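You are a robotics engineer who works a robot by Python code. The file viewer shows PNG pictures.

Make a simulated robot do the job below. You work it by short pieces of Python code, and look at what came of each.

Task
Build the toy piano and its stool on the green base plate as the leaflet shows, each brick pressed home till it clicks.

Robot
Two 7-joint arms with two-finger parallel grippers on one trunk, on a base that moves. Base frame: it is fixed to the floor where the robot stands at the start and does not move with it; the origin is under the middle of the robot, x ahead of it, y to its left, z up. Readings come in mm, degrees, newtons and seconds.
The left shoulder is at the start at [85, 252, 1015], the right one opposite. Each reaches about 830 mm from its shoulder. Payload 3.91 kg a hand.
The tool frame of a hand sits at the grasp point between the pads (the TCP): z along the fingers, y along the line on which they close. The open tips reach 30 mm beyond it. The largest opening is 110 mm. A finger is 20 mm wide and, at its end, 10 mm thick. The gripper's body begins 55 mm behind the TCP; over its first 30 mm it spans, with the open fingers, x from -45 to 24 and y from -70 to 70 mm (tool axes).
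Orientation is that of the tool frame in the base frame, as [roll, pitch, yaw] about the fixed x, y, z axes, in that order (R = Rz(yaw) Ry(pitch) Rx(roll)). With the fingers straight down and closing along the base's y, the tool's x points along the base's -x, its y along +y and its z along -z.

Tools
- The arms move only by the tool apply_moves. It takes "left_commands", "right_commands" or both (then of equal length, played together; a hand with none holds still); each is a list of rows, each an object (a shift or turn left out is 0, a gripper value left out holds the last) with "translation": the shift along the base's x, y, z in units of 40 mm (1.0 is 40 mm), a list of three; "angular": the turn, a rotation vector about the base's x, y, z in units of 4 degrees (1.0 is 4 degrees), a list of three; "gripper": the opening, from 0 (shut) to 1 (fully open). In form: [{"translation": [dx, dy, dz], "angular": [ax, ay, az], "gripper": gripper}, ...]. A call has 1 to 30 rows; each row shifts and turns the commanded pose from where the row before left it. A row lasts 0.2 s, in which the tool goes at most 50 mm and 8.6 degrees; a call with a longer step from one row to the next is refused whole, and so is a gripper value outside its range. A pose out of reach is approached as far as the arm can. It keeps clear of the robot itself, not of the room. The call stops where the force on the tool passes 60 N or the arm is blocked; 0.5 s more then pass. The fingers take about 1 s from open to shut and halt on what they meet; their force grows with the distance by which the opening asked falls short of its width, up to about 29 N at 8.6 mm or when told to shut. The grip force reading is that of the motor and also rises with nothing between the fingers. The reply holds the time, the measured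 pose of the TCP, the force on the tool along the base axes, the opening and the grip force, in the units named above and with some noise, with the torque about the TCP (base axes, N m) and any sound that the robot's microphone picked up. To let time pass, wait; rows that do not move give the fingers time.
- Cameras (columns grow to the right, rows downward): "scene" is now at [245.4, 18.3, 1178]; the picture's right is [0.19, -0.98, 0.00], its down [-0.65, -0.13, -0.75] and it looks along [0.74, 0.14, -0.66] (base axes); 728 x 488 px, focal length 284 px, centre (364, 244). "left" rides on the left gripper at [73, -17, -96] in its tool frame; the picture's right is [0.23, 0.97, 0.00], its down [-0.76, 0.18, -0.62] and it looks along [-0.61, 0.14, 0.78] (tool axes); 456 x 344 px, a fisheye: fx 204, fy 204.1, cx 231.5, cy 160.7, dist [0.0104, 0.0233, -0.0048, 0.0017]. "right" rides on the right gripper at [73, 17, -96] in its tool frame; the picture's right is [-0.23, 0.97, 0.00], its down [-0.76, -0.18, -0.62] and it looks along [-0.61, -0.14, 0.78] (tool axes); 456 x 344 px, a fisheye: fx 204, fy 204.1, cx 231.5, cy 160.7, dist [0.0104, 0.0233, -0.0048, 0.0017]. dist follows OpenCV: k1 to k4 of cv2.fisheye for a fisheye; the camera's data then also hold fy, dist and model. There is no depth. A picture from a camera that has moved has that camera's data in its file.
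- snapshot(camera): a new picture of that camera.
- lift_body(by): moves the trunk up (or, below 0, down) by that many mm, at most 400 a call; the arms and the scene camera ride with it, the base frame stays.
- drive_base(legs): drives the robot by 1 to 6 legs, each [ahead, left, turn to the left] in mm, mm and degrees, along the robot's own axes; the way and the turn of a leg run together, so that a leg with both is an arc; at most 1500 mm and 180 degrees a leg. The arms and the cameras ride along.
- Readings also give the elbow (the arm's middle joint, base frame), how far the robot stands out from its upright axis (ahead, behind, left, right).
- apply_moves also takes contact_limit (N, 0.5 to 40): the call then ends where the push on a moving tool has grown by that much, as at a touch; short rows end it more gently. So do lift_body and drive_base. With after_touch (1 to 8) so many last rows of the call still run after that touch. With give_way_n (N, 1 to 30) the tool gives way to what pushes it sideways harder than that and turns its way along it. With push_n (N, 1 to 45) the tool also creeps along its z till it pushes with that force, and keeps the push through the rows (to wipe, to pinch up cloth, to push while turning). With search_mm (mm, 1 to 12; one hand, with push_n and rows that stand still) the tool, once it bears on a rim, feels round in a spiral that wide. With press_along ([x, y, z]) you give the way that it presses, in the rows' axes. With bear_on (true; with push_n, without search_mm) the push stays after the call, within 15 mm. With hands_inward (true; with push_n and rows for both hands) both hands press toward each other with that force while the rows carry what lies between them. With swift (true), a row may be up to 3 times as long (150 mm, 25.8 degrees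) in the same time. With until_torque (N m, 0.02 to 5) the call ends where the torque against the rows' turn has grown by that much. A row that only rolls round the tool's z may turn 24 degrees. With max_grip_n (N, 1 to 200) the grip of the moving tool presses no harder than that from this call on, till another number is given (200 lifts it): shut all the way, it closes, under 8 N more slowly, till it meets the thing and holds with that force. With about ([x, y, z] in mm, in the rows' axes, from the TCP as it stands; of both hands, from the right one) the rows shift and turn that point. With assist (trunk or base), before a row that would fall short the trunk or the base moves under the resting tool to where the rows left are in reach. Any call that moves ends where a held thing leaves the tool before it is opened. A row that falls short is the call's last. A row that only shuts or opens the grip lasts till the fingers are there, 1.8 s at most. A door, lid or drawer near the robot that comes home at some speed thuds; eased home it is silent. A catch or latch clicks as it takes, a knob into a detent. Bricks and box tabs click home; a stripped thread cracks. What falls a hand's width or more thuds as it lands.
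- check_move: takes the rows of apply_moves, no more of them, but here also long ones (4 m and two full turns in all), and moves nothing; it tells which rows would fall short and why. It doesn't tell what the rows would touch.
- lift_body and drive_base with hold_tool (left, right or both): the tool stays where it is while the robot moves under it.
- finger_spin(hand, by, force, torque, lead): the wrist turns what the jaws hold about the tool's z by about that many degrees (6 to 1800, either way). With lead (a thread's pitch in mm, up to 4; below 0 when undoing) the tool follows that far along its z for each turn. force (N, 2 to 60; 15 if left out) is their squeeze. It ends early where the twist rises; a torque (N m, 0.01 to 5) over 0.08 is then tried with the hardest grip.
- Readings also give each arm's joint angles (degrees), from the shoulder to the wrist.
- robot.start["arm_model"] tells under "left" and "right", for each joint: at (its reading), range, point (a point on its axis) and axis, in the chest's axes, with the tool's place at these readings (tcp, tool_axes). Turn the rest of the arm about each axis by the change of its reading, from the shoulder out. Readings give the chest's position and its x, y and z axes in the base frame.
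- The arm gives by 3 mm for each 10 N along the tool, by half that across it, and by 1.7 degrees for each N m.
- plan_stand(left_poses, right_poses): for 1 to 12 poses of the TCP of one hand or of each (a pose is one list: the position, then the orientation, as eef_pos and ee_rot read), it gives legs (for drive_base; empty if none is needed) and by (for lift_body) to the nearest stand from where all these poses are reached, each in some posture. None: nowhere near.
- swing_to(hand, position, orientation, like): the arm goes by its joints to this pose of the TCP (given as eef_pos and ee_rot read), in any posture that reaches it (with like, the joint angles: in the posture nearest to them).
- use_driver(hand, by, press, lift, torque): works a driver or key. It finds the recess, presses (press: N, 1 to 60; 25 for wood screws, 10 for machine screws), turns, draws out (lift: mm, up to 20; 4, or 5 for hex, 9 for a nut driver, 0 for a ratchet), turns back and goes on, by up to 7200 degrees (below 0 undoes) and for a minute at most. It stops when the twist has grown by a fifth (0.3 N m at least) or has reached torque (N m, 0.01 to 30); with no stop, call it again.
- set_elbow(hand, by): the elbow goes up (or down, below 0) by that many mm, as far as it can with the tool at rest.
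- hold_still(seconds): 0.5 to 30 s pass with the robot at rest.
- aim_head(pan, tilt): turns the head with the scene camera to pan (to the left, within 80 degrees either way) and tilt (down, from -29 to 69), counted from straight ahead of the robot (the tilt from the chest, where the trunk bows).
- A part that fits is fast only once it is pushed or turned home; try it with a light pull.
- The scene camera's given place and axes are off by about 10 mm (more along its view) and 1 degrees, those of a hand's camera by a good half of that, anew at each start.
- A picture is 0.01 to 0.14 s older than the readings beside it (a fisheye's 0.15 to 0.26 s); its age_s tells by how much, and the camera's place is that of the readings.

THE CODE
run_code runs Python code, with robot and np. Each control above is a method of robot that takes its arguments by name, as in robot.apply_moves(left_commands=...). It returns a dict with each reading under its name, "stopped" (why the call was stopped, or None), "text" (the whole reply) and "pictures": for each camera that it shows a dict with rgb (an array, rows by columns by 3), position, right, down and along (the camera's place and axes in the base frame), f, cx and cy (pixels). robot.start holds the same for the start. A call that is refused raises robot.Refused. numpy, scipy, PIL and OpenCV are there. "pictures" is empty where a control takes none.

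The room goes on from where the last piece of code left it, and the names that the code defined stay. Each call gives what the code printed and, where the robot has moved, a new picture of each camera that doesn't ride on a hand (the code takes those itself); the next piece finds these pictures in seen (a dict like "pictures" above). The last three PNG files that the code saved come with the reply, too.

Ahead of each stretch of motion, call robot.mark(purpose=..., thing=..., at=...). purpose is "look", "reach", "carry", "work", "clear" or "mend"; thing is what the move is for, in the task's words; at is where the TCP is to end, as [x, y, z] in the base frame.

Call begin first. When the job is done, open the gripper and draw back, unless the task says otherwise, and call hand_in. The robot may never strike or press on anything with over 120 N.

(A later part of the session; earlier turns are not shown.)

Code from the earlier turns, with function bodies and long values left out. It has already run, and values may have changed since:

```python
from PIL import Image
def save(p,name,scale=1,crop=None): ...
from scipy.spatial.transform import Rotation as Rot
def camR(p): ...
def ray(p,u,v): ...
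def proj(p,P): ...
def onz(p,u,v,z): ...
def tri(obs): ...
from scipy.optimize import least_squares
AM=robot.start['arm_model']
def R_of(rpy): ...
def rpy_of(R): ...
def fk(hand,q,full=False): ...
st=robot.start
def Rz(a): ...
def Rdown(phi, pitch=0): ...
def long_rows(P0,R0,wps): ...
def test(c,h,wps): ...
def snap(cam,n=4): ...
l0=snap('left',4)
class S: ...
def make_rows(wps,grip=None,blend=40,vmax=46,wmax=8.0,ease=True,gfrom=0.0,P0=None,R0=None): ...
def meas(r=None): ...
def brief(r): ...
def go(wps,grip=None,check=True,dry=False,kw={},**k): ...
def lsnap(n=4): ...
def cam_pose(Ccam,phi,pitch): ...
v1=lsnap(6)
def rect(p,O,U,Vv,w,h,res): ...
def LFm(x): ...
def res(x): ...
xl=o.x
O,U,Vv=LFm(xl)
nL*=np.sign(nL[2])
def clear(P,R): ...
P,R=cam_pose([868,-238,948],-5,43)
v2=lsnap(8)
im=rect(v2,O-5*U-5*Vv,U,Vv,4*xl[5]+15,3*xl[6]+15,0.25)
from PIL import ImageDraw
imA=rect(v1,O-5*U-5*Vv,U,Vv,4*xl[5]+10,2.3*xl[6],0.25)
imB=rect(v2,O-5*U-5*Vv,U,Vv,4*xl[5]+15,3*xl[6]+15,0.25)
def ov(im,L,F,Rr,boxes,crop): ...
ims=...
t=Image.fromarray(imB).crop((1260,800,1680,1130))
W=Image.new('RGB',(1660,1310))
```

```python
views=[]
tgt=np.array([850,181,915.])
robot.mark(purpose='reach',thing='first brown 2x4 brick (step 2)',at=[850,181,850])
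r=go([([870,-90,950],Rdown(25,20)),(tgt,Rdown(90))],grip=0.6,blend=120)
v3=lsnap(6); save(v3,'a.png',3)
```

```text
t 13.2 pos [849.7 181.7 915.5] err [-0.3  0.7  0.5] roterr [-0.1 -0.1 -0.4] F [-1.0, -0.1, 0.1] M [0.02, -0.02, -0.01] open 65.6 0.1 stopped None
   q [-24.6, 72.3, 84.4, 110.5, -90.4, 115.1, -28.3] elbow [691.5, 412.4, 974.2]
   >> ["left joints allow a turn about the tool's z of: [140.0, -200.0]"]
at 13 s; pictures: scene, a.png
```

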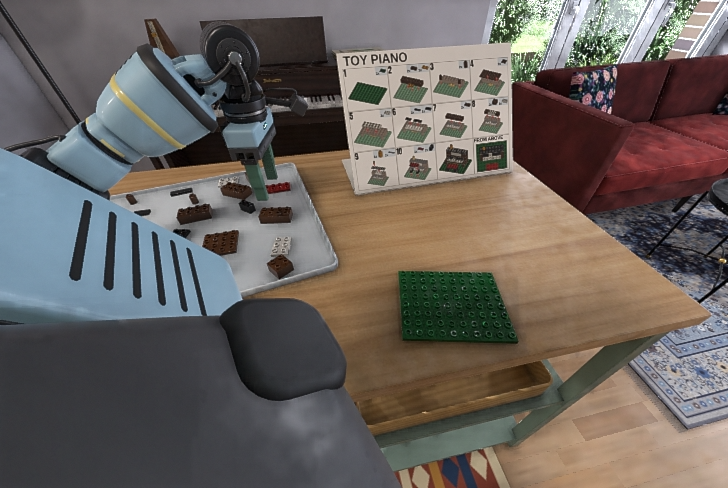

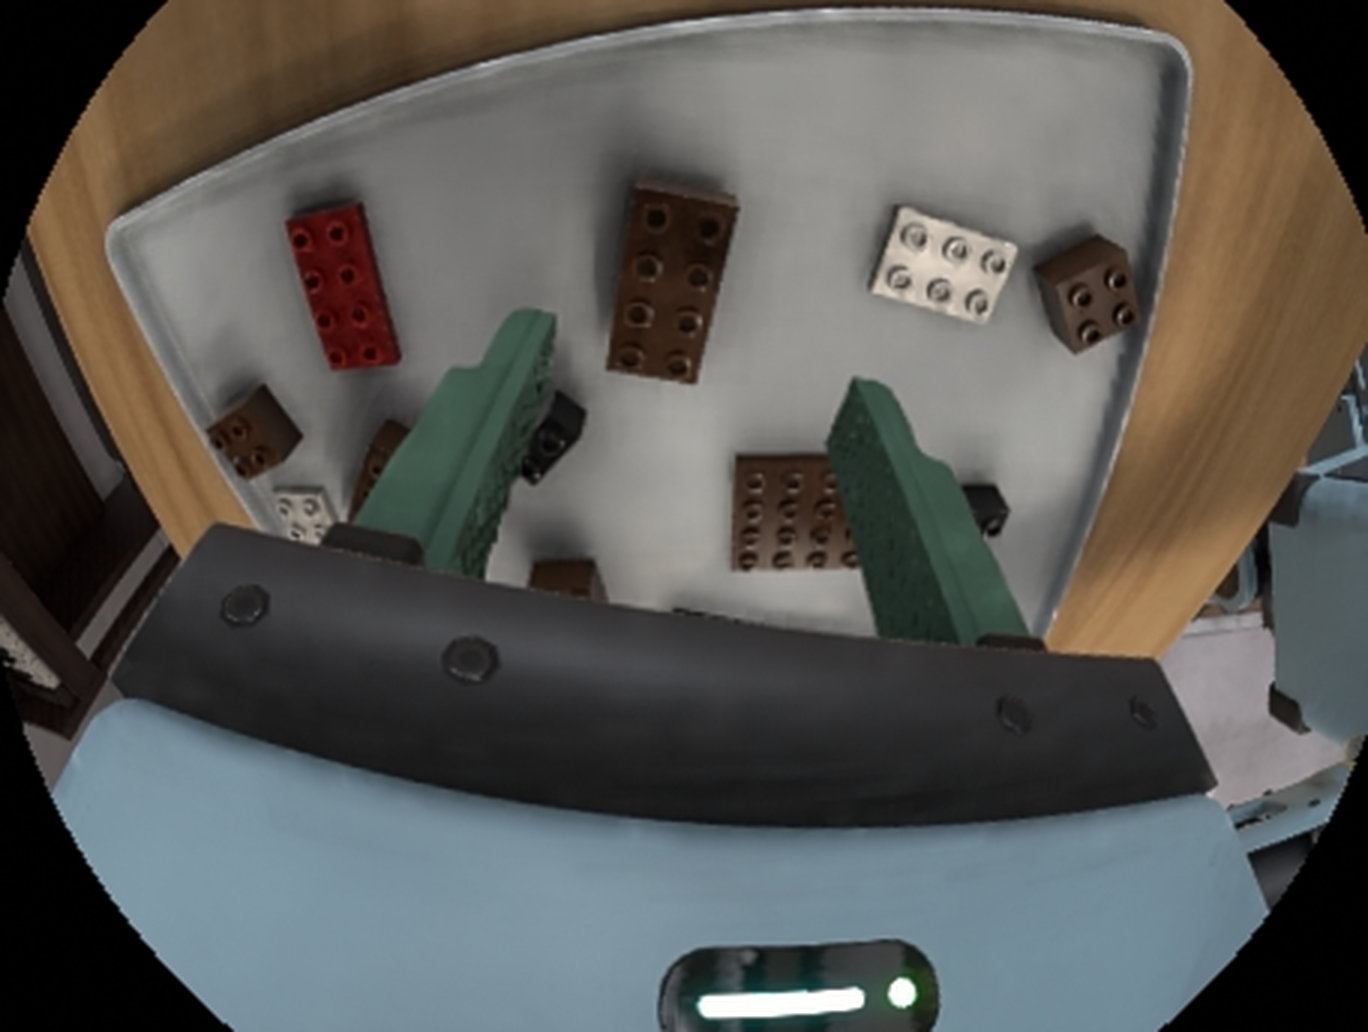

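```python
def chest(r=None):
    r=r or S.last; Cm=np.array(r['chest axes']).T; u,_,vt=np.linalg.svd(Cm); return u@vt,np.array(r['chest position'])
def fkw(q,r=None):
    Cm,c=chest(r); P,R,pts=fk('left',q,True); return Cm@P+c,Cm@R,[Cm@p+c for p in pts]
def jac(q):
    P,R,_=fkw(q); J=np.zeros((6,7))
    for i in range(7):
        q2=np.array(q,float); q2[i]+=0.01; P2,R2,_=fkw(q2)
        J[:3,i]=(P2-P)/np.radians(.01)/1000; J[3:,i]=Rot.from_matrix(R2@R.T).as_rotvec()/np.radians(.01)
    return P,R,J
lim=np.array(AM['left']['range'])
def simrows(q,rows,sub=3,qref=None,kn=0,trace=False):
    q=np.array(q,float); P,R,_=fkw(q); out=[]
    for row in rows:
        for s in range(sub):
            P=P+np.array(row['translation'])*40/sub; R=Rot.from_rotvec(np.array(row['angular'])*4/sub,degrees=True).as_matrix()@R
            for it in range(2):
                p,r_,J=jac(q); e=np.r_[(P-p)/1000,Rot.from_matrix(R@r_.T).as_rotvec()]
                Jp=np.linalg.pinv(J); dq=np.degrees(Jp@e)
                if qref is not None and it==0: dq+=kn*(np.eye(7)-Jp@J)@(qref-q)
                q=q+dq
        out.append(np.r_[q,fkw(q)[2][3]])
    return np.array(out) if trace else out[-1]
qs=[[31.9,132.2,53,122.9,-29.4,96,-120.9],[-0.9,135.2,23.7,85.8,-106.5,68.9,-87],[-30.6,143.5,47.9,59.2,-102.4,65.4,-99.8],[-24.6,72.3,84.4,110.5,-90.4,115.1,-28.3]]
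legs=[[cam_pose([865,-130,1020],2,52)],[cam_pose([868,-238,948],-5,43)],[([870,-90,950],Rdown(25,20)),(tgt,Rdown(90))]]
for i in range(3):
    P0,R0,_=fkw(qs[i]); rows=make_rows(legs[i],None,blend=120,P0=P0,R0=R0)[0]
    print(simrows(qs[i],rows),qs[i+1])
print(fkw(qs[3])[0],meas()[0])
save(v3,'a.png',8,(185,45,265,140)); save(v3,'b.png',8,(280,55,395,125))
```

```text
[  -0.79  134.55   24.7    85.85 -106.92   69.79  -87.31  725.89  168.72 1193.69] [-0.9, 135.2, 23.7, 85.8, -106.5, 68.9, -87]
[ -25.81  147.42   34.97   59.57  -92.72   59.64  -98.91  723.45   49.3  1132.85] [-30.6, 143.5, 47.9, 59.2, -102.4, 65.4, -99.8]
[  9.31  68.69  61.64 110.5  -98.75 127.89 -29.1  704.75 380.83 919.94] [-24.6, 72.3, 84.4, 110.5, -90.4, 115.1, -28.3]
[850.41 179.96 913.94] [849.7 181.7 915.5]
at 13 s; pictures: a.png, b.png
```

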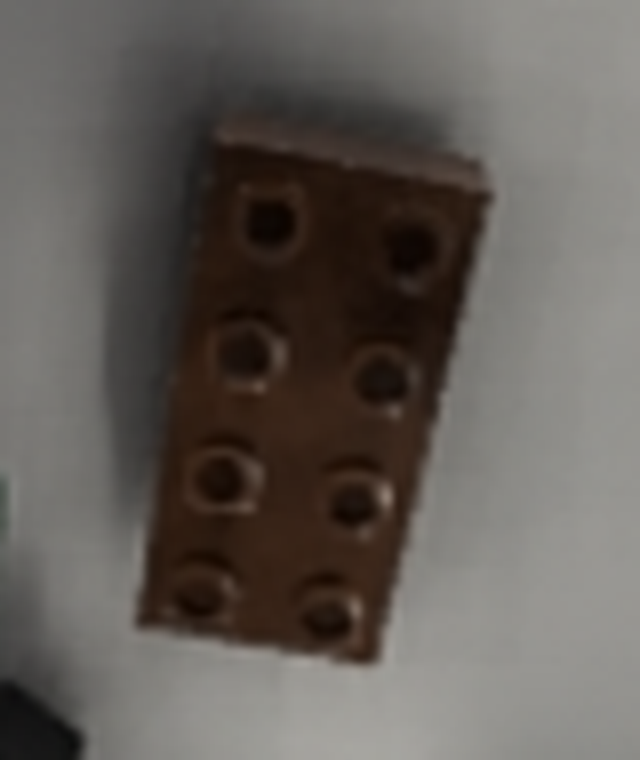

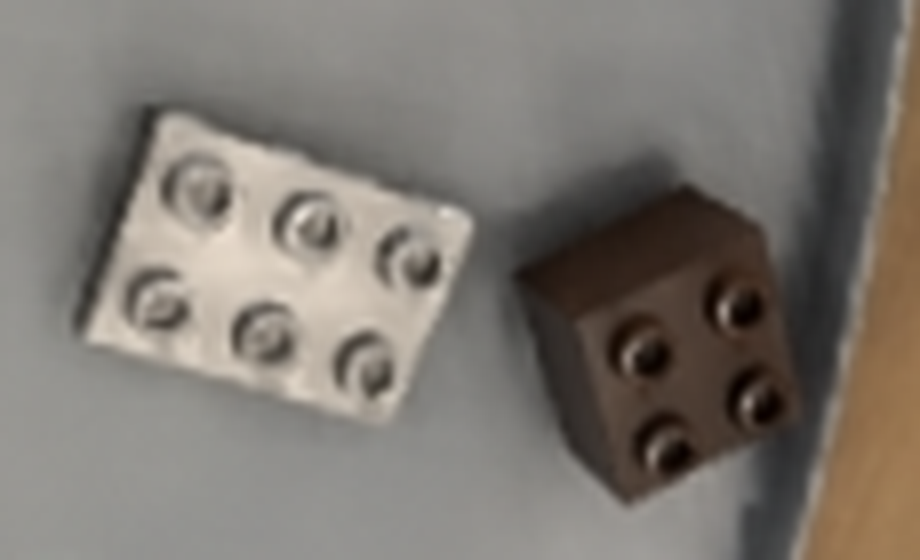

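```python
for i in range(3):
    p=robot.snapshot(camera='left')['pictures']['left']; print(p['position'],np.round(p['along'],4).tolist(),np.round(p['right'],4).tolist())
for p in (l0,):
    P0=np.array(st['left_eef_pos']);R0=R_of(st['left_ee_rot']); print(R0.T@(p['position']-P0),np.round(R0.T@camR(p),4).tolist())
for p in (v1,v2,v3): print(p['R'].T@(p['position']-p['P']),np.round(p['R'].T@camR(p),4).tolist())
from scipy.ndimage import map_coordinates, gaussian_filter
GE=dict(pitch=16.,gap=0.15,rs=4.8,rh=3.1,hs=3.4)
def piece(nx,ny,h,kind='box'): return dict(nx=nx,ny=ny,h=h,kind=kind)
def studs_of(m):
    if m['kind']=='tile': return np.zeros((0,2))
    return np.array([[(i-(m['nx']-1)/2)*GE['pitch'],(j-(m['ny']-1)/2)*GE['pitch']] for i in range(m['nx']) for j in range(m['ny'])])
def half(m): return m['nx']*GE['pitch']/2-GE['gap'],m['ny']*GE['pitch']/2-GE['gap']
def edges(m,camL,step=1.5):
    # local edge samples: points, tangents, type (0 body,1 stud rim,2 hole,3 bottom)
    a,b=half(m); h=m['h']; P=[];T=[];K=[]
    def seg(A,B,k):
        A=np.array(A,float);B=np.array(B,float);L=np.linalg.norm(B-A)
        if L<3: return
        t=np.linspace(1.2/L,1-1.2/L,max(2,int(L/step)))[:,None]; P.append(A+t*(B-A)); T.append(np.tile((B-A)/L,(len(t),1))); K.append(np.full(len(t),k))
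    def circ(c,r,z,k,n):
        t=(np.arange(n)+.5)*2*np.pi/n; P.append(np.c_[c[0]+r*np.cos(t),c[1]+r*np.sin(t),np.full(n,z)]); T.append(np.c_[-np.sin(t),np.cos(t),0*t]); K.append(np.full(n,k))
    if m['kind']=='round':
        circ((0,0),a,h,0,32); circ((0,0),a,m.get('foot',0),3,32)
        d=np.hypot(*camL[:2])
        if d>a+1:
            an=np.arctan2(camL[1],camL[0]); da=np.arccos(a/d)
            for s in(-1,1): q=[a*np.cos(an+s*da),a*np.sin(an+s*da)]; seg(q+[3.5],q+[h],0)
    else:
        cs_=[(a,b),(-a,b),(-a,-b),(a,-b)]
        for i in range(4):
            A,B=cs_[i],cs_[(i+1)%4]; seg(A+(h,),B+(h,),0); seg(A+(0,),B+(0,),3); seg(A+(0,),A+(h,),0)
    for c in studs_of(m): circ(c,GE['rs'],h+GE['hs'],1,12); circ(c,GE['rh'],h+GE['hs'],2,10)
    return np.vstack(P),np.vstack(T),np.concatenate(K)
def hit_box(o,d,lo,hi):
    with np.errstate(divide='ignore',invalid='ignore'):
        t1=(np.array(lo)-o)/d; t2=(np.array(hi)-o)/d
    tn=np.minimum(t1,t2).max(-1); tf=np.maximum(t1,t2).min(-1); return (tn<tf)&(tf>0)&(tn<1)
def hit_cyl(o,d,c,r,z0,z1):
    ox=o[:,0]-c[0]; oy=o[:,1]-c[1]; A=d[:,0]**2+d[:,1]**2+1e-12; B=ox*d[:,0]+oy*d[:,1]; D=B*B-A*(ox*ox+oy*oy-r*r); s=np.sqrt(np.maximum(D,0))
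    ta=(z0-o[:,2])/d[:,2]; tb=(z1-o[:,2])/d[:,2]
    tn=np.maximum((-B-s)/A,np.minimum(ta,tb)); tf=np.minimum((-B+s)/A,np.maximum(ta,tb)); return (D>0)&(tn<tf)&(tf>0)&(tn<1)
def occl(Pw,cam,m,t,R,pad=-0.12):
    o=(Pw-t)@R; d=(cam-Pw)@R; a,b=half(m)
    if m['kind']=='round': H=hit_cyl(o,d,(0,0),a+pad,-pad,m['h']+pad)
    else: H=hit_box(o,d,[-a-pad,-b-pad,-pad],[a+pad,b+pad,m['h']+pad])
    for c in studs_of(m): H|=hit_cyl(o,d,c,GE['rs']+pad,m['h'],m['h']+GE['hs']+pad)
    return H
CAL=np.zeros(6)
def calib(p,cal=None):
    cal=CAL if cal is None else cal
    q=dict(p); Rc=camR(p); u,_,vt=np.linalg.svd(Rc); Rc=u@vt
    q['position']=p['position']+Rc@cal[:3]; Rn=Rc@Rot.from_rotvec(cal[3:6],degrees=True).as_matrix(); q['right'],q['down'],q['along']=Rn.T
    return q
def hand_occl(Pw,p,pad=2.0):
    o=(Pw-p['P'])@p['R']; d=(p['position']-Pw)@p['R']; w=p['open']/2
    H=np.zeros(len(Pw),bool)
    for s in(-1,1):
        for (y0,y1,x,z0,z1) in[(w-pad,w+10+pad,10+pad,-60,30+pad),(w-pad,w+17+pad,12+pad,-60,5)]:
            H|=hit_box(o,d,[-x,min(s*y0,s*y1),z0],[x,max(s*y0,s*y1),z1])
    px=proj(p,Pw); H|=px[:,1]>np.interp(px[:,0],[0,45,70,150,250,390,456],[165,165,168,188,204,214,214])
    H|=(px[:,1]<4)|(np.hypot(px[:,0]-231.5,px[:,1]-160.7)>222)|(px[:,0]<4)|(px[:,0]>451)
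    return H
def measure(p,m,t,R,others=(),rng=3.0,types=(0,1,2,3),minG=3.0,extra=None):
    cam=p['position']; Pl,Tl,K=edges(m,(cam-t)@R); Pw=Pl@R.T+t
    ok=np.isin(K,types)&~occl(Pw,cam,m,t,R)
    for (m2,t2,R2) in others: ok&=~occl(Pw,cam,m2,t2,R2,pad=0.8)
    if 'P' in p: ok&=~hand_occl(Pw,p)
    if extra is not None: ok&=extra(Pl,K)
    Pl,Tl,K,Pw=Pl[ok],Tl[ok],K[ok],Pw[ok]
    if len(Pl)==0: return dict(Pl=Pl,n=np.zeros((0,2)),x=np.zeros((0,2)),w=np.zeros(0),K=K)
    x=proj(p,Pw); tt=proj(p,Pw+0.1*Tl@R.T)-x; tt/=np.linalg.norm(tt,axis=1,keepdims=True); n=np.c_[-tt[:,1],tt[:,0]]
    s=np.arange(-rng-1,rng+1.01,0.25); img=p['rgb'].astype(float); prof=0
    for o_ in(-.7,0,.7):
        xy=x[:,None]+s[None,:,None]*n[:,None]+o_*tt[:,None]
        prof=prof+np.stack([map_coordinates(img[...,c],[xy[...,1],xy[...,0]],order=1,mode='nearest') for c in range(3)],-1)/3
    prof=gaussian_filter(prof,(0,1.6,0),mode='nearest'); g=np.linalg.norm(np.gradient(prof,0.25,axis=1),axis=2)/np.sqrt(3)
    rr=np.where((K==1)|(K==2),min(rng,1.3),rng)
    pk=(g[:,1:-1]>=g[:,:-2])&(g[:,1:-1]>g[:,2:])&(np.abs(s[1:-1])[None]<=rr[:,None])
    sc=np.where(pk,g[:,1:-1]*np.exp(-.5*(s[1:-1]/rng)**2),0); i=sc.argmax(1)+1; j=np.arange(len(i))
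    ga,gb,gc=g[j,i-1],g[j,i],g[j,i+1]; off=s[i]+0.25*.5*(ga-gc)/np.minimum(ga-2*gb+gc,-1e-9)
    ok=(sc.max(1)>0)&(gb>minG); w=np.minimum(gb/15,1)*np.where((K==1)|(K==2),.5,1)*np.where(K==3,.7,1)
    return dict(Pl=Pl[ok],n=n[ok],x=(x+off[:,None]*n)[ok],w=w[ok],K=K[ok])
def eres(p,M,t,R): return ((proj(p,M['Pl']@R.T+t)-M['x'])*M['n']).sum(1)*M['w']
def pose4(x): return np.array(x[:3]),Rz(x[3])
def fit(ps,m,x0,free=(0,1,3),others=(),rngs=(5,3,2,1.5,1.5),types=(0,1,2,3),posef=pose4,verbose=True,extra=None):
    x=np.array(x0,float); free=list(free)
    for rng in rngs:
        ty=types if rng<=2 else [k for k in types if k in(0,3)]
        Ms=[measure(p,m,*posef(x),others=others,rng=rng,types=ty,extra=extra) for p in ps]
        def f(y):
            z=x.copy(); z[free]=y; return np.concatenate([eres(p,M,*posef(z)) for p,M in zip(ps,Ms)])
        o=least_squares(f,x[free],loss='cauchy',f_scale=0.15*rng+.1); x[free]=o.x
    if verbose: print('fit',x,'n',len(o.fun),'mad',round(np.median(np.abs(o.fun)),3))
    return x
def overlay(p,items,name=None,sc=8,margin=12,gain=1.3,box=None,types=(0,1,2,3)):
    pts=[]
    for k,(m,t,R) in enumerate(items):
        Pl,_,K=edges(m,(p['position']-t)@R,step=1.0); Pw=Pl@R.T+t; ok=np.isin(K,types)
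        for (m2,t2,R2) in items: ok&=~occl(Pw,p['position'],m2,t2,R2)
        pts.append(proj(p,Pw[ok]))
    pts=np.vstack(pts)
    if box is None:
        lo=np.maximum(pts.min(0)-margin,0).astype(int); hi=np.minimum(pts.max(0)+margin,p['rgb'].shape[1::-1]).astype(int)
    else: lo=np.array(box[:2]);hi=np.array(box[2:])
    I=Image.fromarray(p['rgb']).crop((*lo,*hi)); I=I.resize((I.width*sc,I.height*sc),Image.BICUBIC).point(lambda v:int(255*(v/255)**(1/gain))); d=ImageDraw.Draw(I)
    for u,v in (pts-lo+.5)*sc: d.rectangle([u-.8,v-.8,u+.8,v+.8],fill=(0,255,255))
    if name: I.save(name)
    return I
M24=piece(4,2,19.2); M22=piece(2,2,19.2); P24=piece(4,2,6.4); P23=piece(3,2,6.4); P44=piece(4,4,6.4); P28=piece(8,2,6.4); P12=piece(2,1,6.4); M12=piece(2,1,19.2); T2=piece(2,1,6.4,'tile'); T3=piece(3,1,6.4,'tile'); RB=piece(1,1,19.2,'round'); BASE=piece(8,10,6.4)
def init2(p,a,b,h,z):
    A=onz(p,a[0]/3-.5,a[1]/3-.5,z+h+3.4); B=onz(p,b[0]/3-.5,b[1]/3-.5,z+h+3.4); print('len',np.linalg.norm(A-B)); c=(A+B)/2
    return [c[0],c[1],z,np.degrees(np.arctan2(*(B-A)[1::-1]))]
T={}
for n,m,a,b in [('br24c',M24,(682,223),(654,361)),('red',P24,(318,235),(354,355)),('wpl_a',P23,(906,256),(986,282)),('br22a',M22,(1085,315),(1122,297))]:
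    T[n]=(m,fit([v3],m,init2(v3,a,b,m['h'],812),free=(0,1,2,3)))
overlay(v3,[(m,*pose4(x)) for m,x in T.values()],'a.png',sc=5)
```

```text
[ 865.2  107.1 1009.4] [-0.1364, 0.6077, -0.7824] [-0.9754, -0.2202, -0.0011]
[ 865.2  107.1 1009.4] [-0.1364, 0.6077, -0.7824] [-0.9754, -0.2202, -0.0011]
[ 865.2  107.1 1009.4] [-0.1364, 0.6077, -0.7824] [-0.9754, -0.2202, -0.0011]
[ 72.23 -17.47 -95.4 ] [[0.2269, -0.7618, -0.6067], [0.9739, 0.1785, 0.1401], [0.0015, -0.6227, 0.7825]]
[ 73.47 -16.5  -95.11] [[0.2263, -0.7602, -0.6091], [0.974, 0.177, 0.1411], [0.0005, -0.6252, 0.7804]]
[ 73.96 -17.02 -94.92] [[0.229, -0.7591, -0.6094], [0.9735, 0.1765, 0.1458], [-0.0031, -0.6265, 0.7794]]
[ 74.65 -16.18 -93.74] [[0.227, -0.7607, -0.6081], [0.9738, 0.1771, 0.142], [-0.0002, -0.6244, 0.7811]]
len 45.967290507881685
fit [858.79 177.4  804.67  90.91] n 324 mad 0.11
len 47.30258877047891
fit [969.63 193.17 820.83 104.47] n 329 mad 0.18
len 31.221690598624125
fit [ 766.42  148.48  804.78 -179.12] n 291 mad 0.205
len 16.120653314187553
fit [ 706.56  137.63  803.06 -133.76] n 241 mad 0.114
at 13 s; pictures: a.png
```

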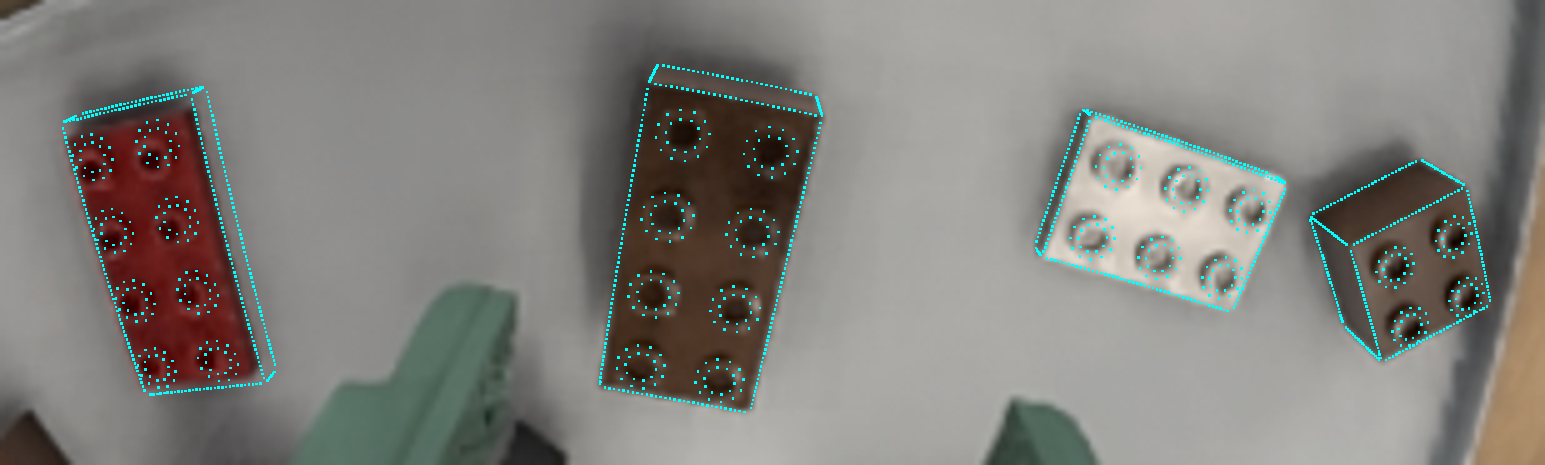

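```python
T['red']=(P24,fit([v3],P24,init2(v3,(318,235),(354,355),6.4,805),free=(0,1,2,3)))
def simrows(q,rows,sub=3,trace=False):
    q=np.array(q,float); P,R,_=fkw(q); out=[]
    for row in rows:
        for s in range(sub):
            P=P+np.array(row['translation'])*40/sub; R=Rot.from_rotvec(np.array(row['angular'])*4/sub,degrees=True).as_matrix()@R
            for it in range(2):
                p,r_,J=jac(q); e=np.r_[(P-p)/1000,Rot.from_matrix(R@r_.T).as_rotvec()]
                act=np.ones(7,bool); dq=np.zeros(7)
                for k in range(3):
                    Ja=J[:,act]; dq[act]=np.degrees(Ja.T@np.linalg.solve(Ja@Ja.T+1e-5*np.eye(6),e-J[:,~act]@np.radians(dq[~act])))
                    bad=act&((q+dq<lim[:,0])|(q+dq>lim[:,1]))
                    if not bad.any(): break
                    dq[bad]=np.clip(q+dq,lim[:,0],lim[:,1])[bad]-q[bad]; act&=~bad
                q=q+dq
        p,_,pts=fkw(q); out.append(np.r_[q,pts[3],np.linalg.norm(p-P)])
    return np.array(out) if trace else out[-1]
def simpath(q,legs,blend=60,show=True):
    q=np.array(q,float)
    for wps in legs:
        P0,R0,_=fkw(q); tr=simrows(q,make_rows(wps,None,blend=blend,P0=P0,R0=R0)[0],trace=True); q=tr[-1,:7]
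        if show: print(np.round(wps[-1][0]),q.round(),'elbow',tr[-1,7:10].round(),'minz',tr[:,9].min().round(),'err',tr[:,10].max().round(1))
    return q
q=S.last['left_joint angles']
simpath(q,[[([858,177,842],Rdown(91))],[([858,177,900],Rdown(91)),([662,-108,900],Rdown(88)),([662,-108,860],Rdown(88))]])
r=robot.hold_still(seconds=0.5); S.last=r; brief(r)
p=lsnap(1); print(p['position'],p['R'].T@(p['position']-p['P']),np.round(p['R'].T@camR(p),4).tolist())
```

```text
len 49.0676107395266
fit [980.58 202.38 804.36 104.28] n 368 mad 0.158
[858 177 842] [-28.  70.  75. 111. -95. 103. -29.] elbow [683. 422. 966.] minz 966.0 err 0.0
[ 662 -108  860] [-35. 119.  73. 120. -81.  86.  25.] elbow [ 775.  179. 1069.] minz 968.0 err 0.0
t 13.7 pos [849.8 181.5 915.5] err [-0.2  0.5  0.5] roterr [-0.  -0.1 -0.4] F [-0.4, -0.7, -0.1] M [0.03, 0.01, 0.01] open 65.6 0.1 stopped None
   q [-24.5, 72.4, 84.3, 110.4, -90.4, 115.1, -28.4] elbow [691.5, 412.4, 974.2]
[ 865.3  106.8 1009.3] [ 74.59 -16.18 -93.77] [[0.2259, -0.7609, -0.6082], [0.9741, 0.1759, 0.1417], [-0.0009, -0.6245, 0.7811]]
at 14 s; pictures: scene
```

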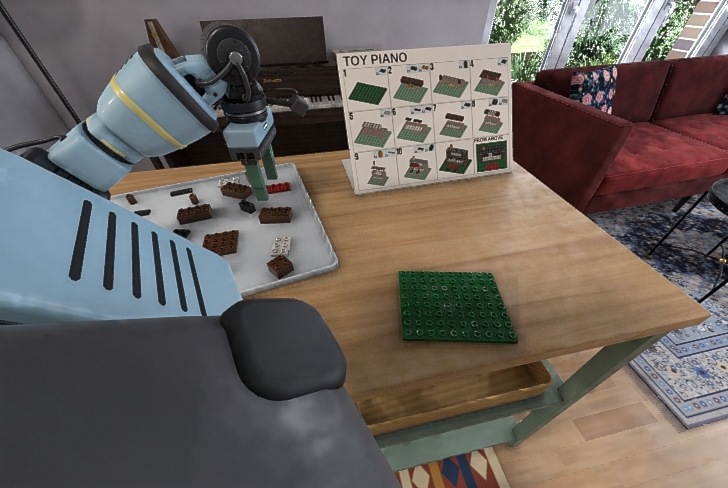

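```python
r=go([([859.5,178.5,851],Rdown(91.2))])
v4=lsnap(6)
x=fit([v4],M24,T['br24c'][1],free=(0,1,2,3))
for n in ['red','wpl_a','br22a']:
    print(n,T[n][1]); fit([v4],*T[n],free=(0,1,2,3))
print(v4['R'].T@(v4['position']-v4['P']))
save(v4,'a.png',3); overlay(v4,[(M24,*pose4(x))],'b.png',sc=6,margin=50)
```

```text
t 14.5 pos [857.5 177.1 849.5] err [-2.  -1.4 -1.5] roterr [ 0.4   0.11 -0.3 ] F [0.3, 0.6, 0.1] M [-0.04, -0.01, -0.03] open 65.6 0.1 stopped None
   q [-31.7, 70.4, 78.4, 110.4, -93.7, 102.8, -29.0] elbow [686.6, 423.3, 975.5]
   >> ["left joints allow a turn about the tool's z of: [140.0, -200.0]"]
fit [859.39 176.16 802.92  90.78] n 364 mad 0.173
red [980.58 202.38 804.36 104.28]
fit [981.85 201.25 802.95 104.63] n 358 mad 0.202
wpl_a [ 766.42  148.48  804.78 -179.12]
fit [ 766.96  146.94  803.23 -178.74] n 288 mad 0.238
br22a [ 706.56  137.63  803.06 -133.76]
fit [ 707.82  135.96  802.74 -133.62] n 211 mad 0.156
[ 72.33 -17.89 -95.84]
at 14 s; pictures: scene, a.png, b.png
```

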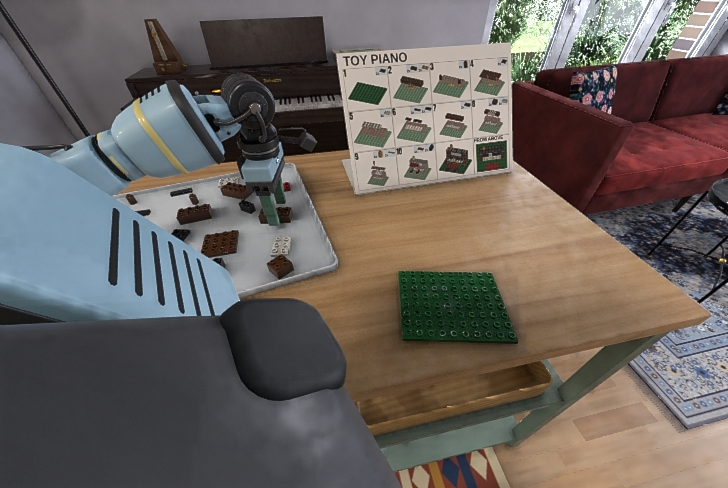

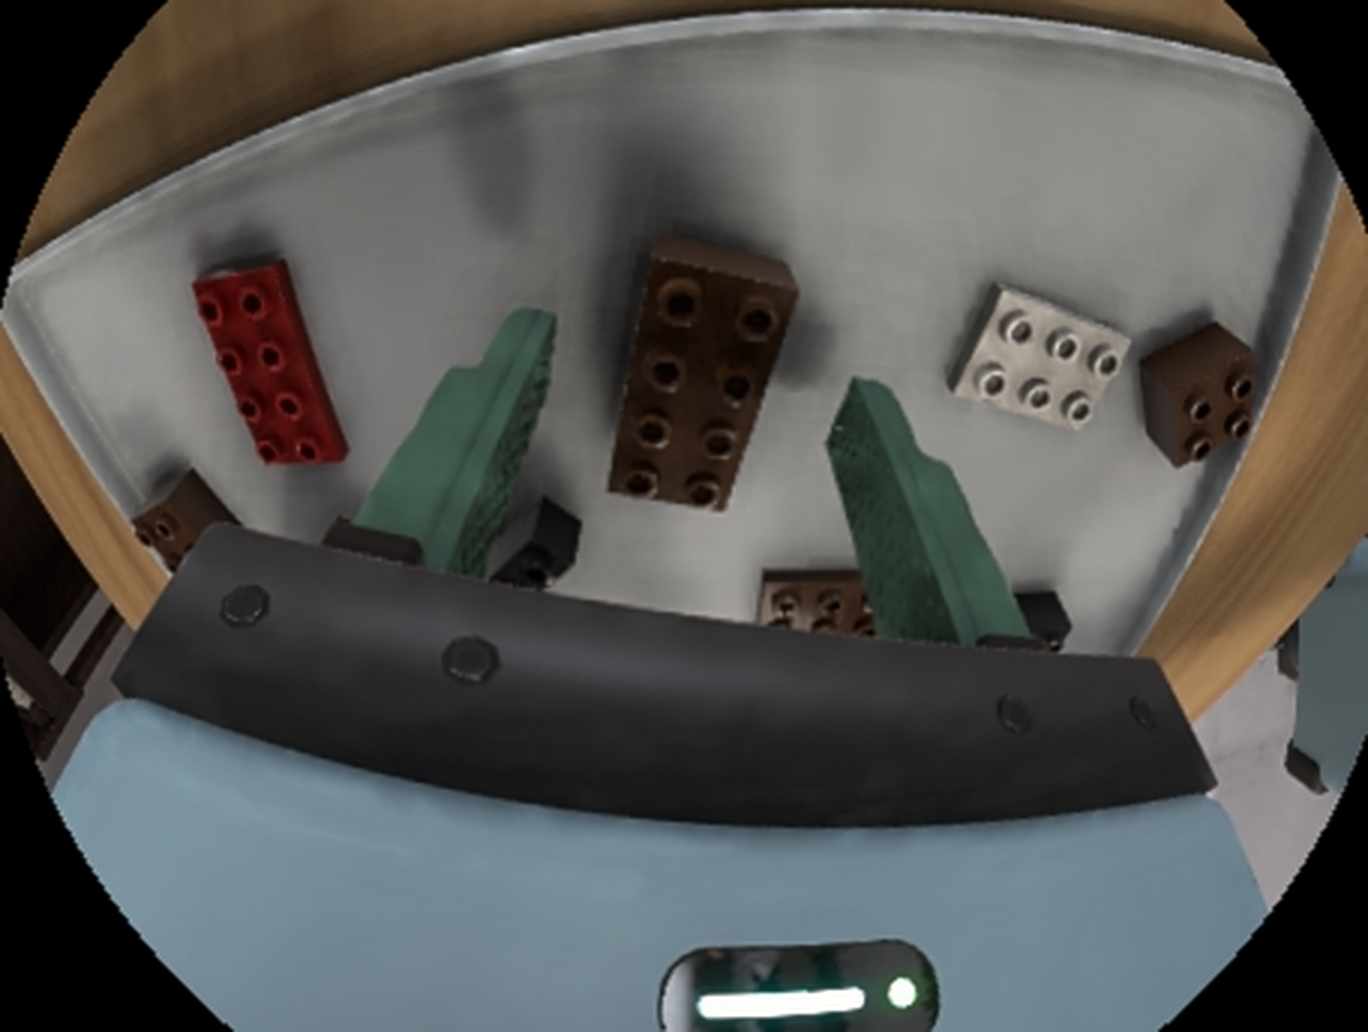

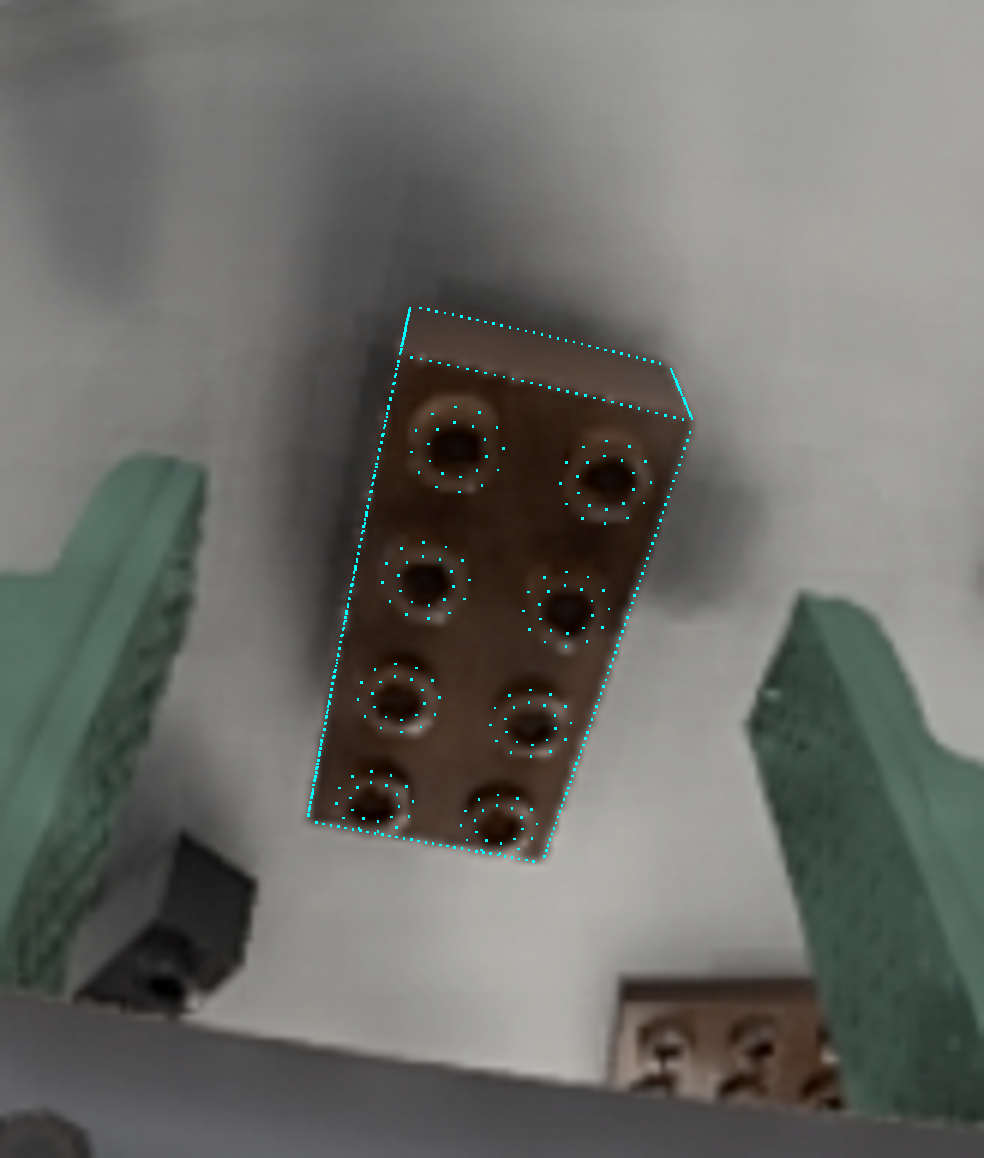

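```python
MT=np.array([73,-17,-96.]); MR=np.mean([p['R'].T@camR(p) for p in(v1,v2,v3,v4)],0); u_,_,vt_=np.linalg.svd(MR); MR=u_@vt_; print(np.round(MR,4).tolist())
def tool_of(p):
    u,_,vt=np.linalg.svd(camR(p)); R=(u@vt)@MR.T; return p['position']-R@MT,R
cmds=[cam_pose([865,-130,1020],2,52),cam_pose([868,-238,948],-5,43),(tgt,Rdown(90)),(S.P,S.R)]
for p,(Pc,Rc),q in zip((v1,v2,v3,v4),cmds,qs[1:]+[S.last['left_joint angles']]):
    P,R=tool_of(p); Pf,Rf,_=fkw(q)
    print('cam-cmd',P-Pc,Rot.from_matrix(R@Rc.T).as_rotvec(degrees=True),' read-cmd',p['P']-Pc,Rot.from_matrix(p['R']@Rc.T).as_rotvec(degrees=True),' fk-cmd',Pf-Pc,Rot.from_matrix(Rf@Rc.T).as_rotvec(degrees=True))
def drawpts(p,pts,box,sc,name=None,lines=()):
    I=Image.fromarray(p['rgb']).crop(box); I=I.resize((I.width*sc,I.height*sc),Image.BICUBIC).point(lambda v:int(255*(v/255)**(1/1.3))); d=ImageDraw.Draw(I)
    for u,v in (proj(p,np.array(pts))-box[:2]+.5)*sc: d.ellipse([u-2,v-2,u+2,v+2],fill=(255,0,0))
    if name: I.save(name)
    return I
def fpts(p):
    P,R=tool_of(p); w=p['open']/2
    return [P+R@np.array([x,s*y,z]) for s in(-1,1) for x in(-10,10) for y in (w,w+10) for z in ((30,20,10,0,-10,-20) if y==w else (30,))]
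drawpts(v4,fpts(v4),(120,85,350,220),7,'a.png')
```

```text
[[0.2272, -0.761, -0.6077], [0.9739, 0.1769, 0.1425], [-0.0009, -0.6242, 0.7813]]
cam-cmd [ 0.5  -1.05 -1.35] [ 0.25  0.02 -0.27]  read-cmd [ 0.07 -1.4  -0.62] [ 0.24  0.11 -0.19]  fk-cmd [ 0.32 -1.12 -3.3 ] [ 0.24 -0.01 -0.18]
cam-cmd [-0.73 -0.7  -0.52] [-0.04 -0.13 -0.18]  read-cmd [-0.79 -1.08  0.62] [-0.07  0.01 -0.37]  fk-cmd [-0.12 -2.07 -0.74] [-0.07 -0.12 -0.12]
cam-cmd [-1.06 -0.91 -1.73] [-0.08 -0.13 -0.41]  read-cmd [-0.3  0.7  0.5] [-0.1 -0.1 -0.4]  fk-cmd [ 0.33 -1.05 -0.87] [-0.02 -0.06 -0.42]
cam-cmd [-0.95 -1.12 -2.  ] [ 0.15  0.04 -0.34]  read-cmd [-2.  -1.4 -1.5] [ 0.4   0.11 -0.3 ]  fk-cmd [-0.03 -0.99 -2.21] [ 0.33  0.09 -0.34]
at 14 s; pictures: a.png
```

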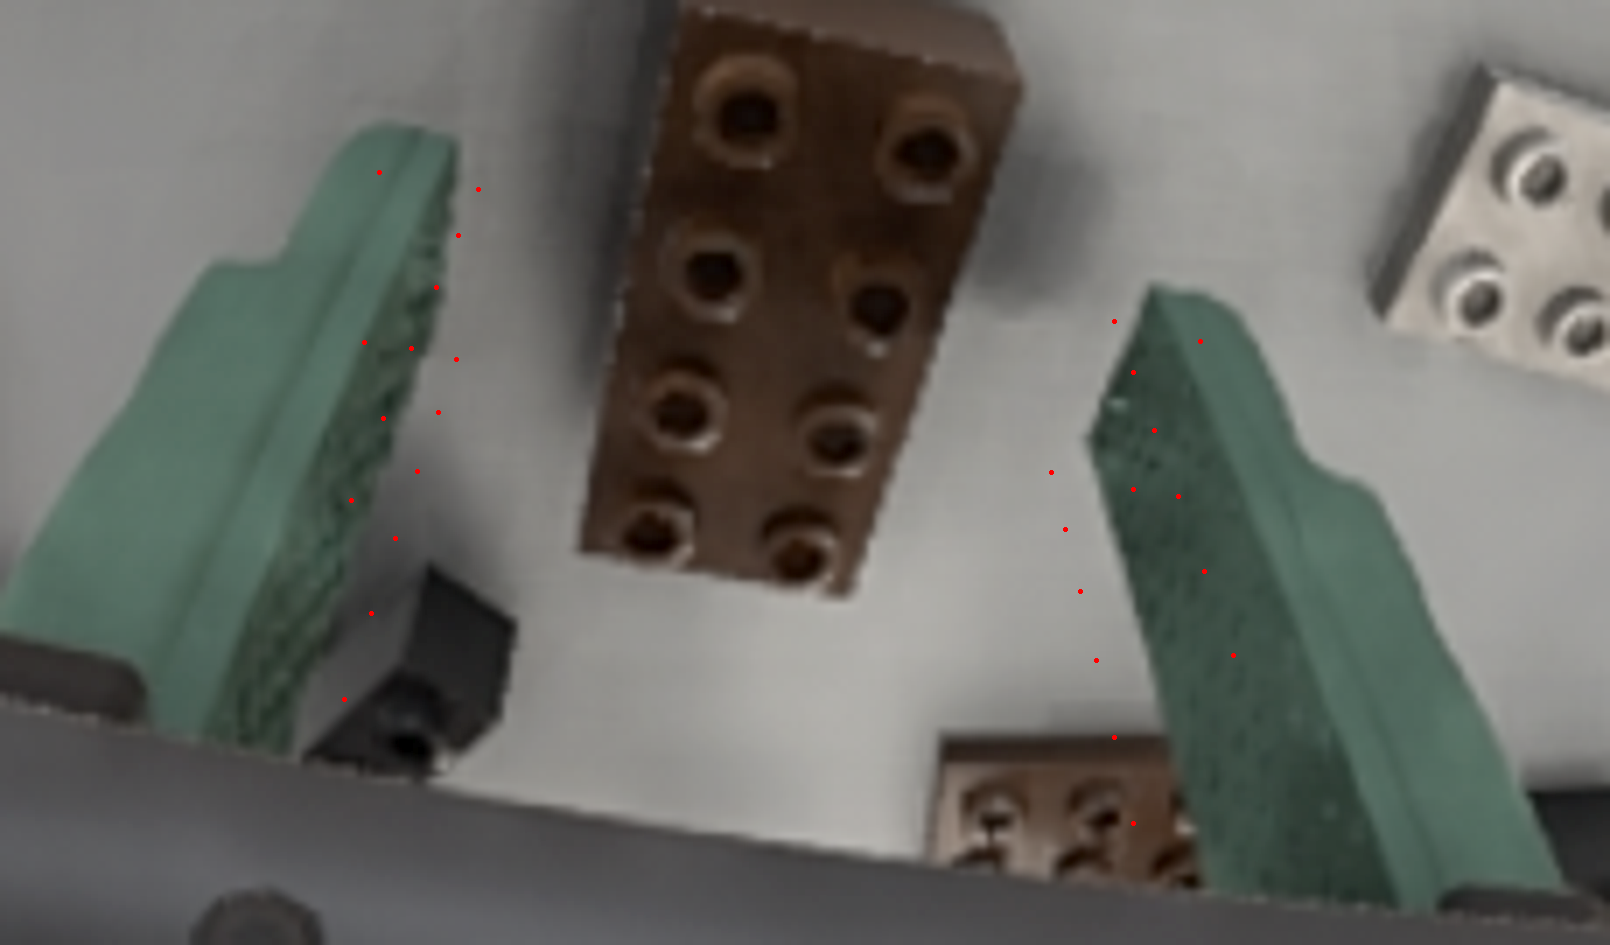

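```python
def zoom(p,box,sc,gain=1.4,grid=5):
    I=Image.fromarray(p['rgb']).crop(box); I=I.resize((I.width*sc,I.height*sc),Image.BICUBIC).point(lambda v:int(255*(v/255)**(1/gain))); d=ImageDraw.Draw(I)
    if grid:
        for u in range(-(-box[0]//grid)*grid,box[2],grid):
            x=(u-box[0]+.5)*sc; d.line([x,0,x,8],fill=(255,255,0)); d.text((x+2,8),str(u),fill=(255,255,0))
        for v in range(-(-box[1]//grid)*grid,box[3],grid):
            y=(v-box[1]+.5)*sc; d.line([0,y,8,y],fill=(255,255,0)); d.text((10,y-5),str(v),fill=(255,255,0))
    return I
def montage(ims,name,cols=2):
    w=max(i.width for i in ims); h=max(i.height for i in ims); W=Image.new('RGB',(w*cols,h*((len(ims)+cols-1)//cols)))
    for k,I in enumerate(ims): W.paste(I,((k%cols)*w,(k//cols)*h))
    W.save(name)
montage([zoom(v1,(115,90,165,140),14),zoom(v1,(295,122,345,172),14),zoom(v3,(145,95,195,145),14),zoom(v3,(268,115,318,165),14)],'a.png')
```

```text
at 14 s; pictures: a.png
```

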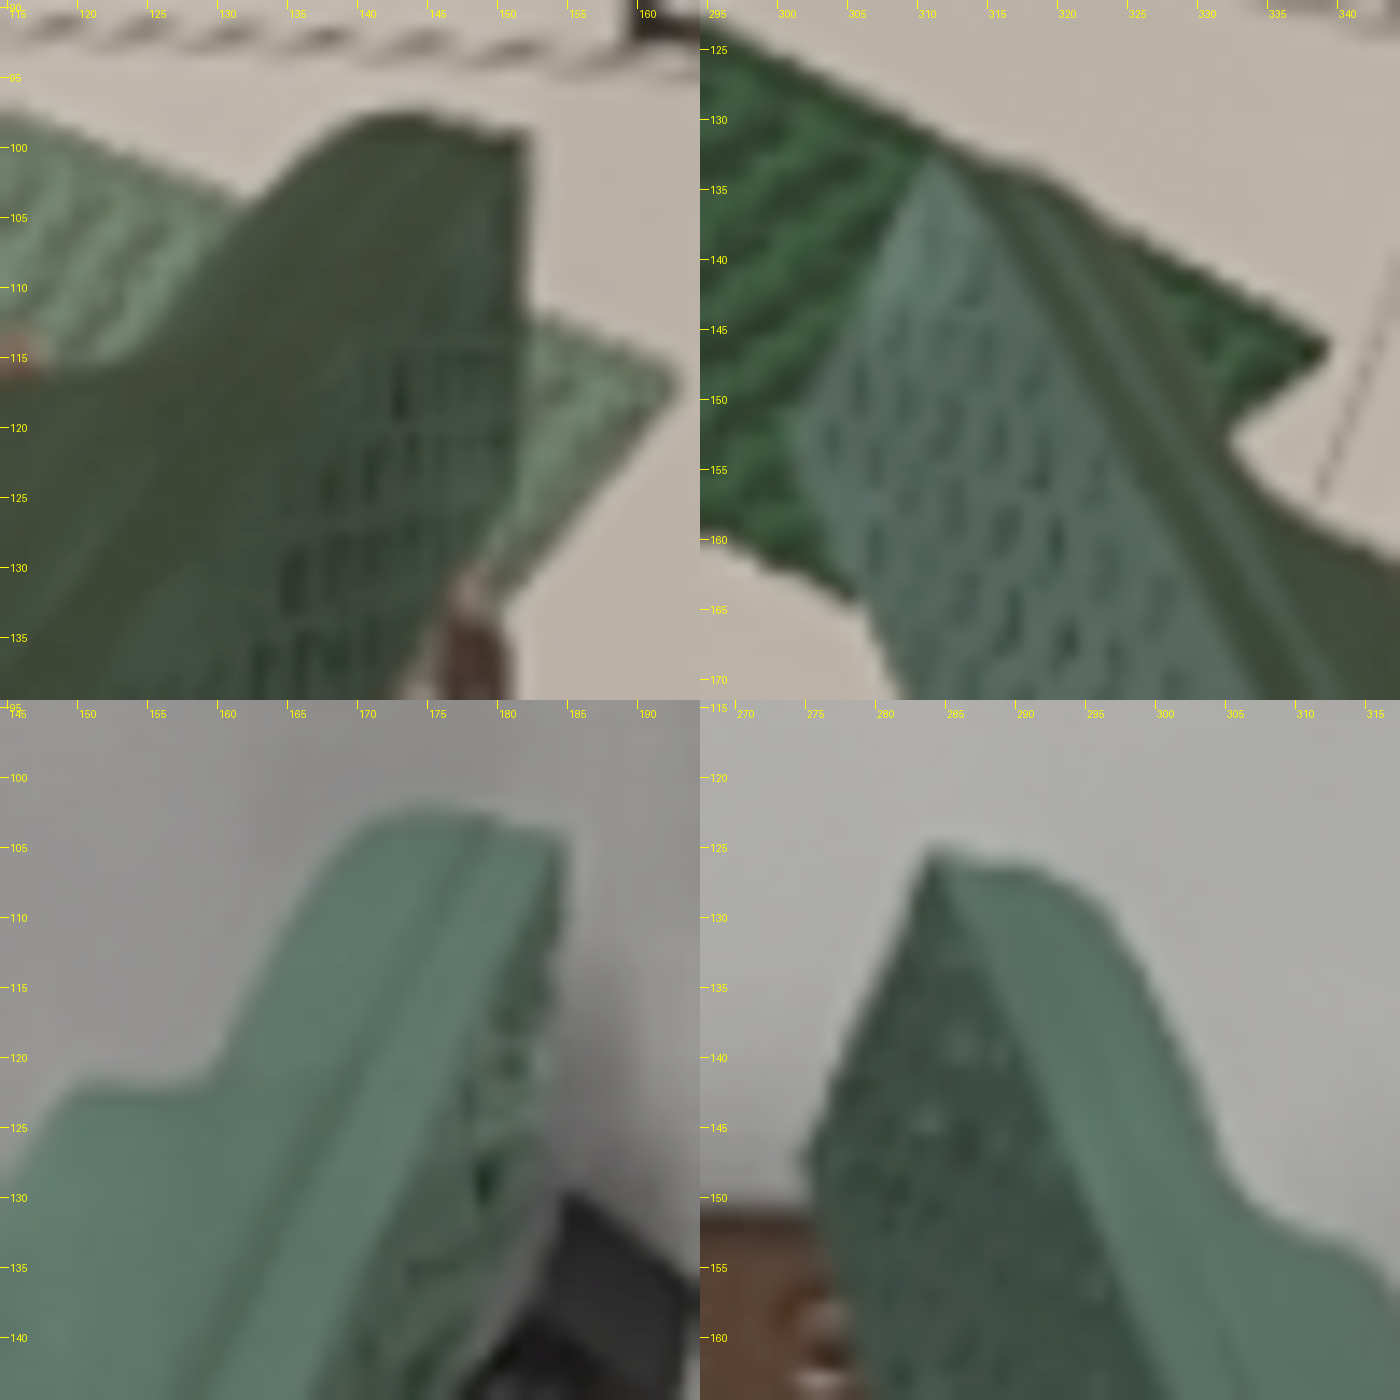

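```python
FO=[(110,-1,1,152.3,98.7,1),(110,-1,-1,151.5,123.5,.5),(110,1,1,311.0,131.8,1),(110,1,-1,300.6,152.0,1),(65.6,-1,1,185.2,103.8,1),(65.6,1,1,284.0,124.6,1),(65.6,1,-1,274.4,147.3,1)]
ptool=dict(v4); ptool['position']=MT.copy(); ptool['right'],ptool['down'],ptool['along']=MR.T
def fres(cal,dl,hw,tz=30):
    q=calib(ptool,cal); return np.concatenate([(proj(q,np.array([sx*hw,sy*(o/2+dl),tz]))-[u,v])*w for o,sy,sx,u,v,w in FO])
o=least_squares(lambda y:np.r_[fres(y[:6],y[6],y[7])/.4,y[:3]/5,y[3:6]/.5,y[6]/2,(y[7]-10)/1],np.r_[np.zeros(6),0,10]); print(o.x,fres(o.x[:6],o.x[6],o.x[7]))
print('cam in tool',calib(ptool,o.x[:6])['position'])
CAL=o.x[:6].copy()
for n in T:
    for p in (v3,v4):
        q=calib(p); x0=T[n][1].copy(); x0[:3]+=q['position']-p['position']; print(n,end=' '); fit([q],T[n][0],x0,free=(0,1,2,3))
```

```text
[-1.51  2.93  7.61 -0.2   0.22  0.11  1.28  9.67] [ 0.24 -0.06  0.12  0.15  0.1  -0.1   0.    0.47 -0.28  0.05 -0.17  0.04  0.08 -0.44]
cam in tool [ 65.8  -16.87 -91.88]
br24c fit [857.74 185.03 800.87  90.96] n 324 mad 0.107
br24c fit [858.47 183.6  799.17  90.88] n 364 mad 0.175
red fit [979.42 210.21 799.91 104.19] n 368 mad 0.153
red fit [980.83 208.92 798.57 104.48] n 360 mad 0.205
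wpl_a fit [ 765.46  156.05  801.5  -179.08] n 291 mad 0.199
wpl_a fit [ 766.22  154.3   800.03 -178.72] n 287 mad 0.236
br22a fit [ 705.58  145.18  799.82 -133.69] n 242 mad 0.109
br22a fit [ 706.91  143.34  799.54 -133.58] n 209 mad 0.157
at 14 s; pictures: none, as the robot has not moved
```

```python
def lsnap(n=4):
    p=snap('left',n); p['Pr'],p['Rr']=meas(); p['P'],p['R']=tool_of(p); p['open']=S.last['left_opening']+2.6; p['cmd']=(S.P.copy(),S.R.copy()); p['q']=S.last['left_joint angles']
    q=calib(p); q['raw']={k:p[k] for k in('position','right','down','along')}; return q
def recal(p,cal=None):
    q=dict(p); q.update(p['raw']); return calib(q,cal)
def adopt(p):
    p=dict(p); p['Pr'],p['Rr']=p['P'],p['R']; p['P'],p['R']=tool_of(p); p['open']+=2.6; q=calib(p); q['raw']={k:p[k] for k in('position','right','down','along')}; return q
w3,w4=adopt(v3),adopt(v4)
def do(rows,**kw):
    r=robot.apply_moves(left_commands=rows,**kw); S.last=r
    if r['stopped']: S.P,S.R=meas(r)
    else:
        for row in rows:
            S.P=S.P+np.array(row.get('translation',[0,0,0]))*40; S.R=Rot.from_rotvec(np.array(row.get('angular',[0,0,0]))*4,degrees=True).as_matrix()@S.R
    brief(r); return r
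rows,_,_=make_rows([([859.5,184.5,840],Rdown(91.2))],vmax=12)
robot.mark(purpose='reach',thing='first brown 2x4 brick (step 2)',at=[859.5,184.5,840])
r=do(rows+[dict(gripper=0.0)])
w5=lsnap(6)
x=fit([w5],M24,[858.5,183.6,799.2,90.9],free=(0,1,2,3))
print('tool',w5['P'],'in hand',w5['R'].T@(x[:3]-w5['P']))
overlay(w5,[(M24,*pose4(x))],'b.png',sc=8,margin=30)
```

```text
t 15.9 pos [858.7 183.9 840.2] err [-0.8 -0.6  0.2] roterr [ 0.3   0.01 -0.3 ] F [0.1, 0.4, -0.2] M [0.0, -0.01, -0.02] open 30.5 29.1 stopped None
   q [-31.9, 69.3, 77.2, 110.5, -94.5, 101.3, -29.9] elbow [676.2, 428.8, 974.2]
   >> ["left joints allow a turn about the tool's z of: [140.0, -200.0]"]
fit [858.1  183.34 804.09  90.94] n 278 mad 0.148
tool [857.99 183.07 839.74] in hand [-0.21 -0.17 35.65]
at 16 s; pictures: scene, b.png
```

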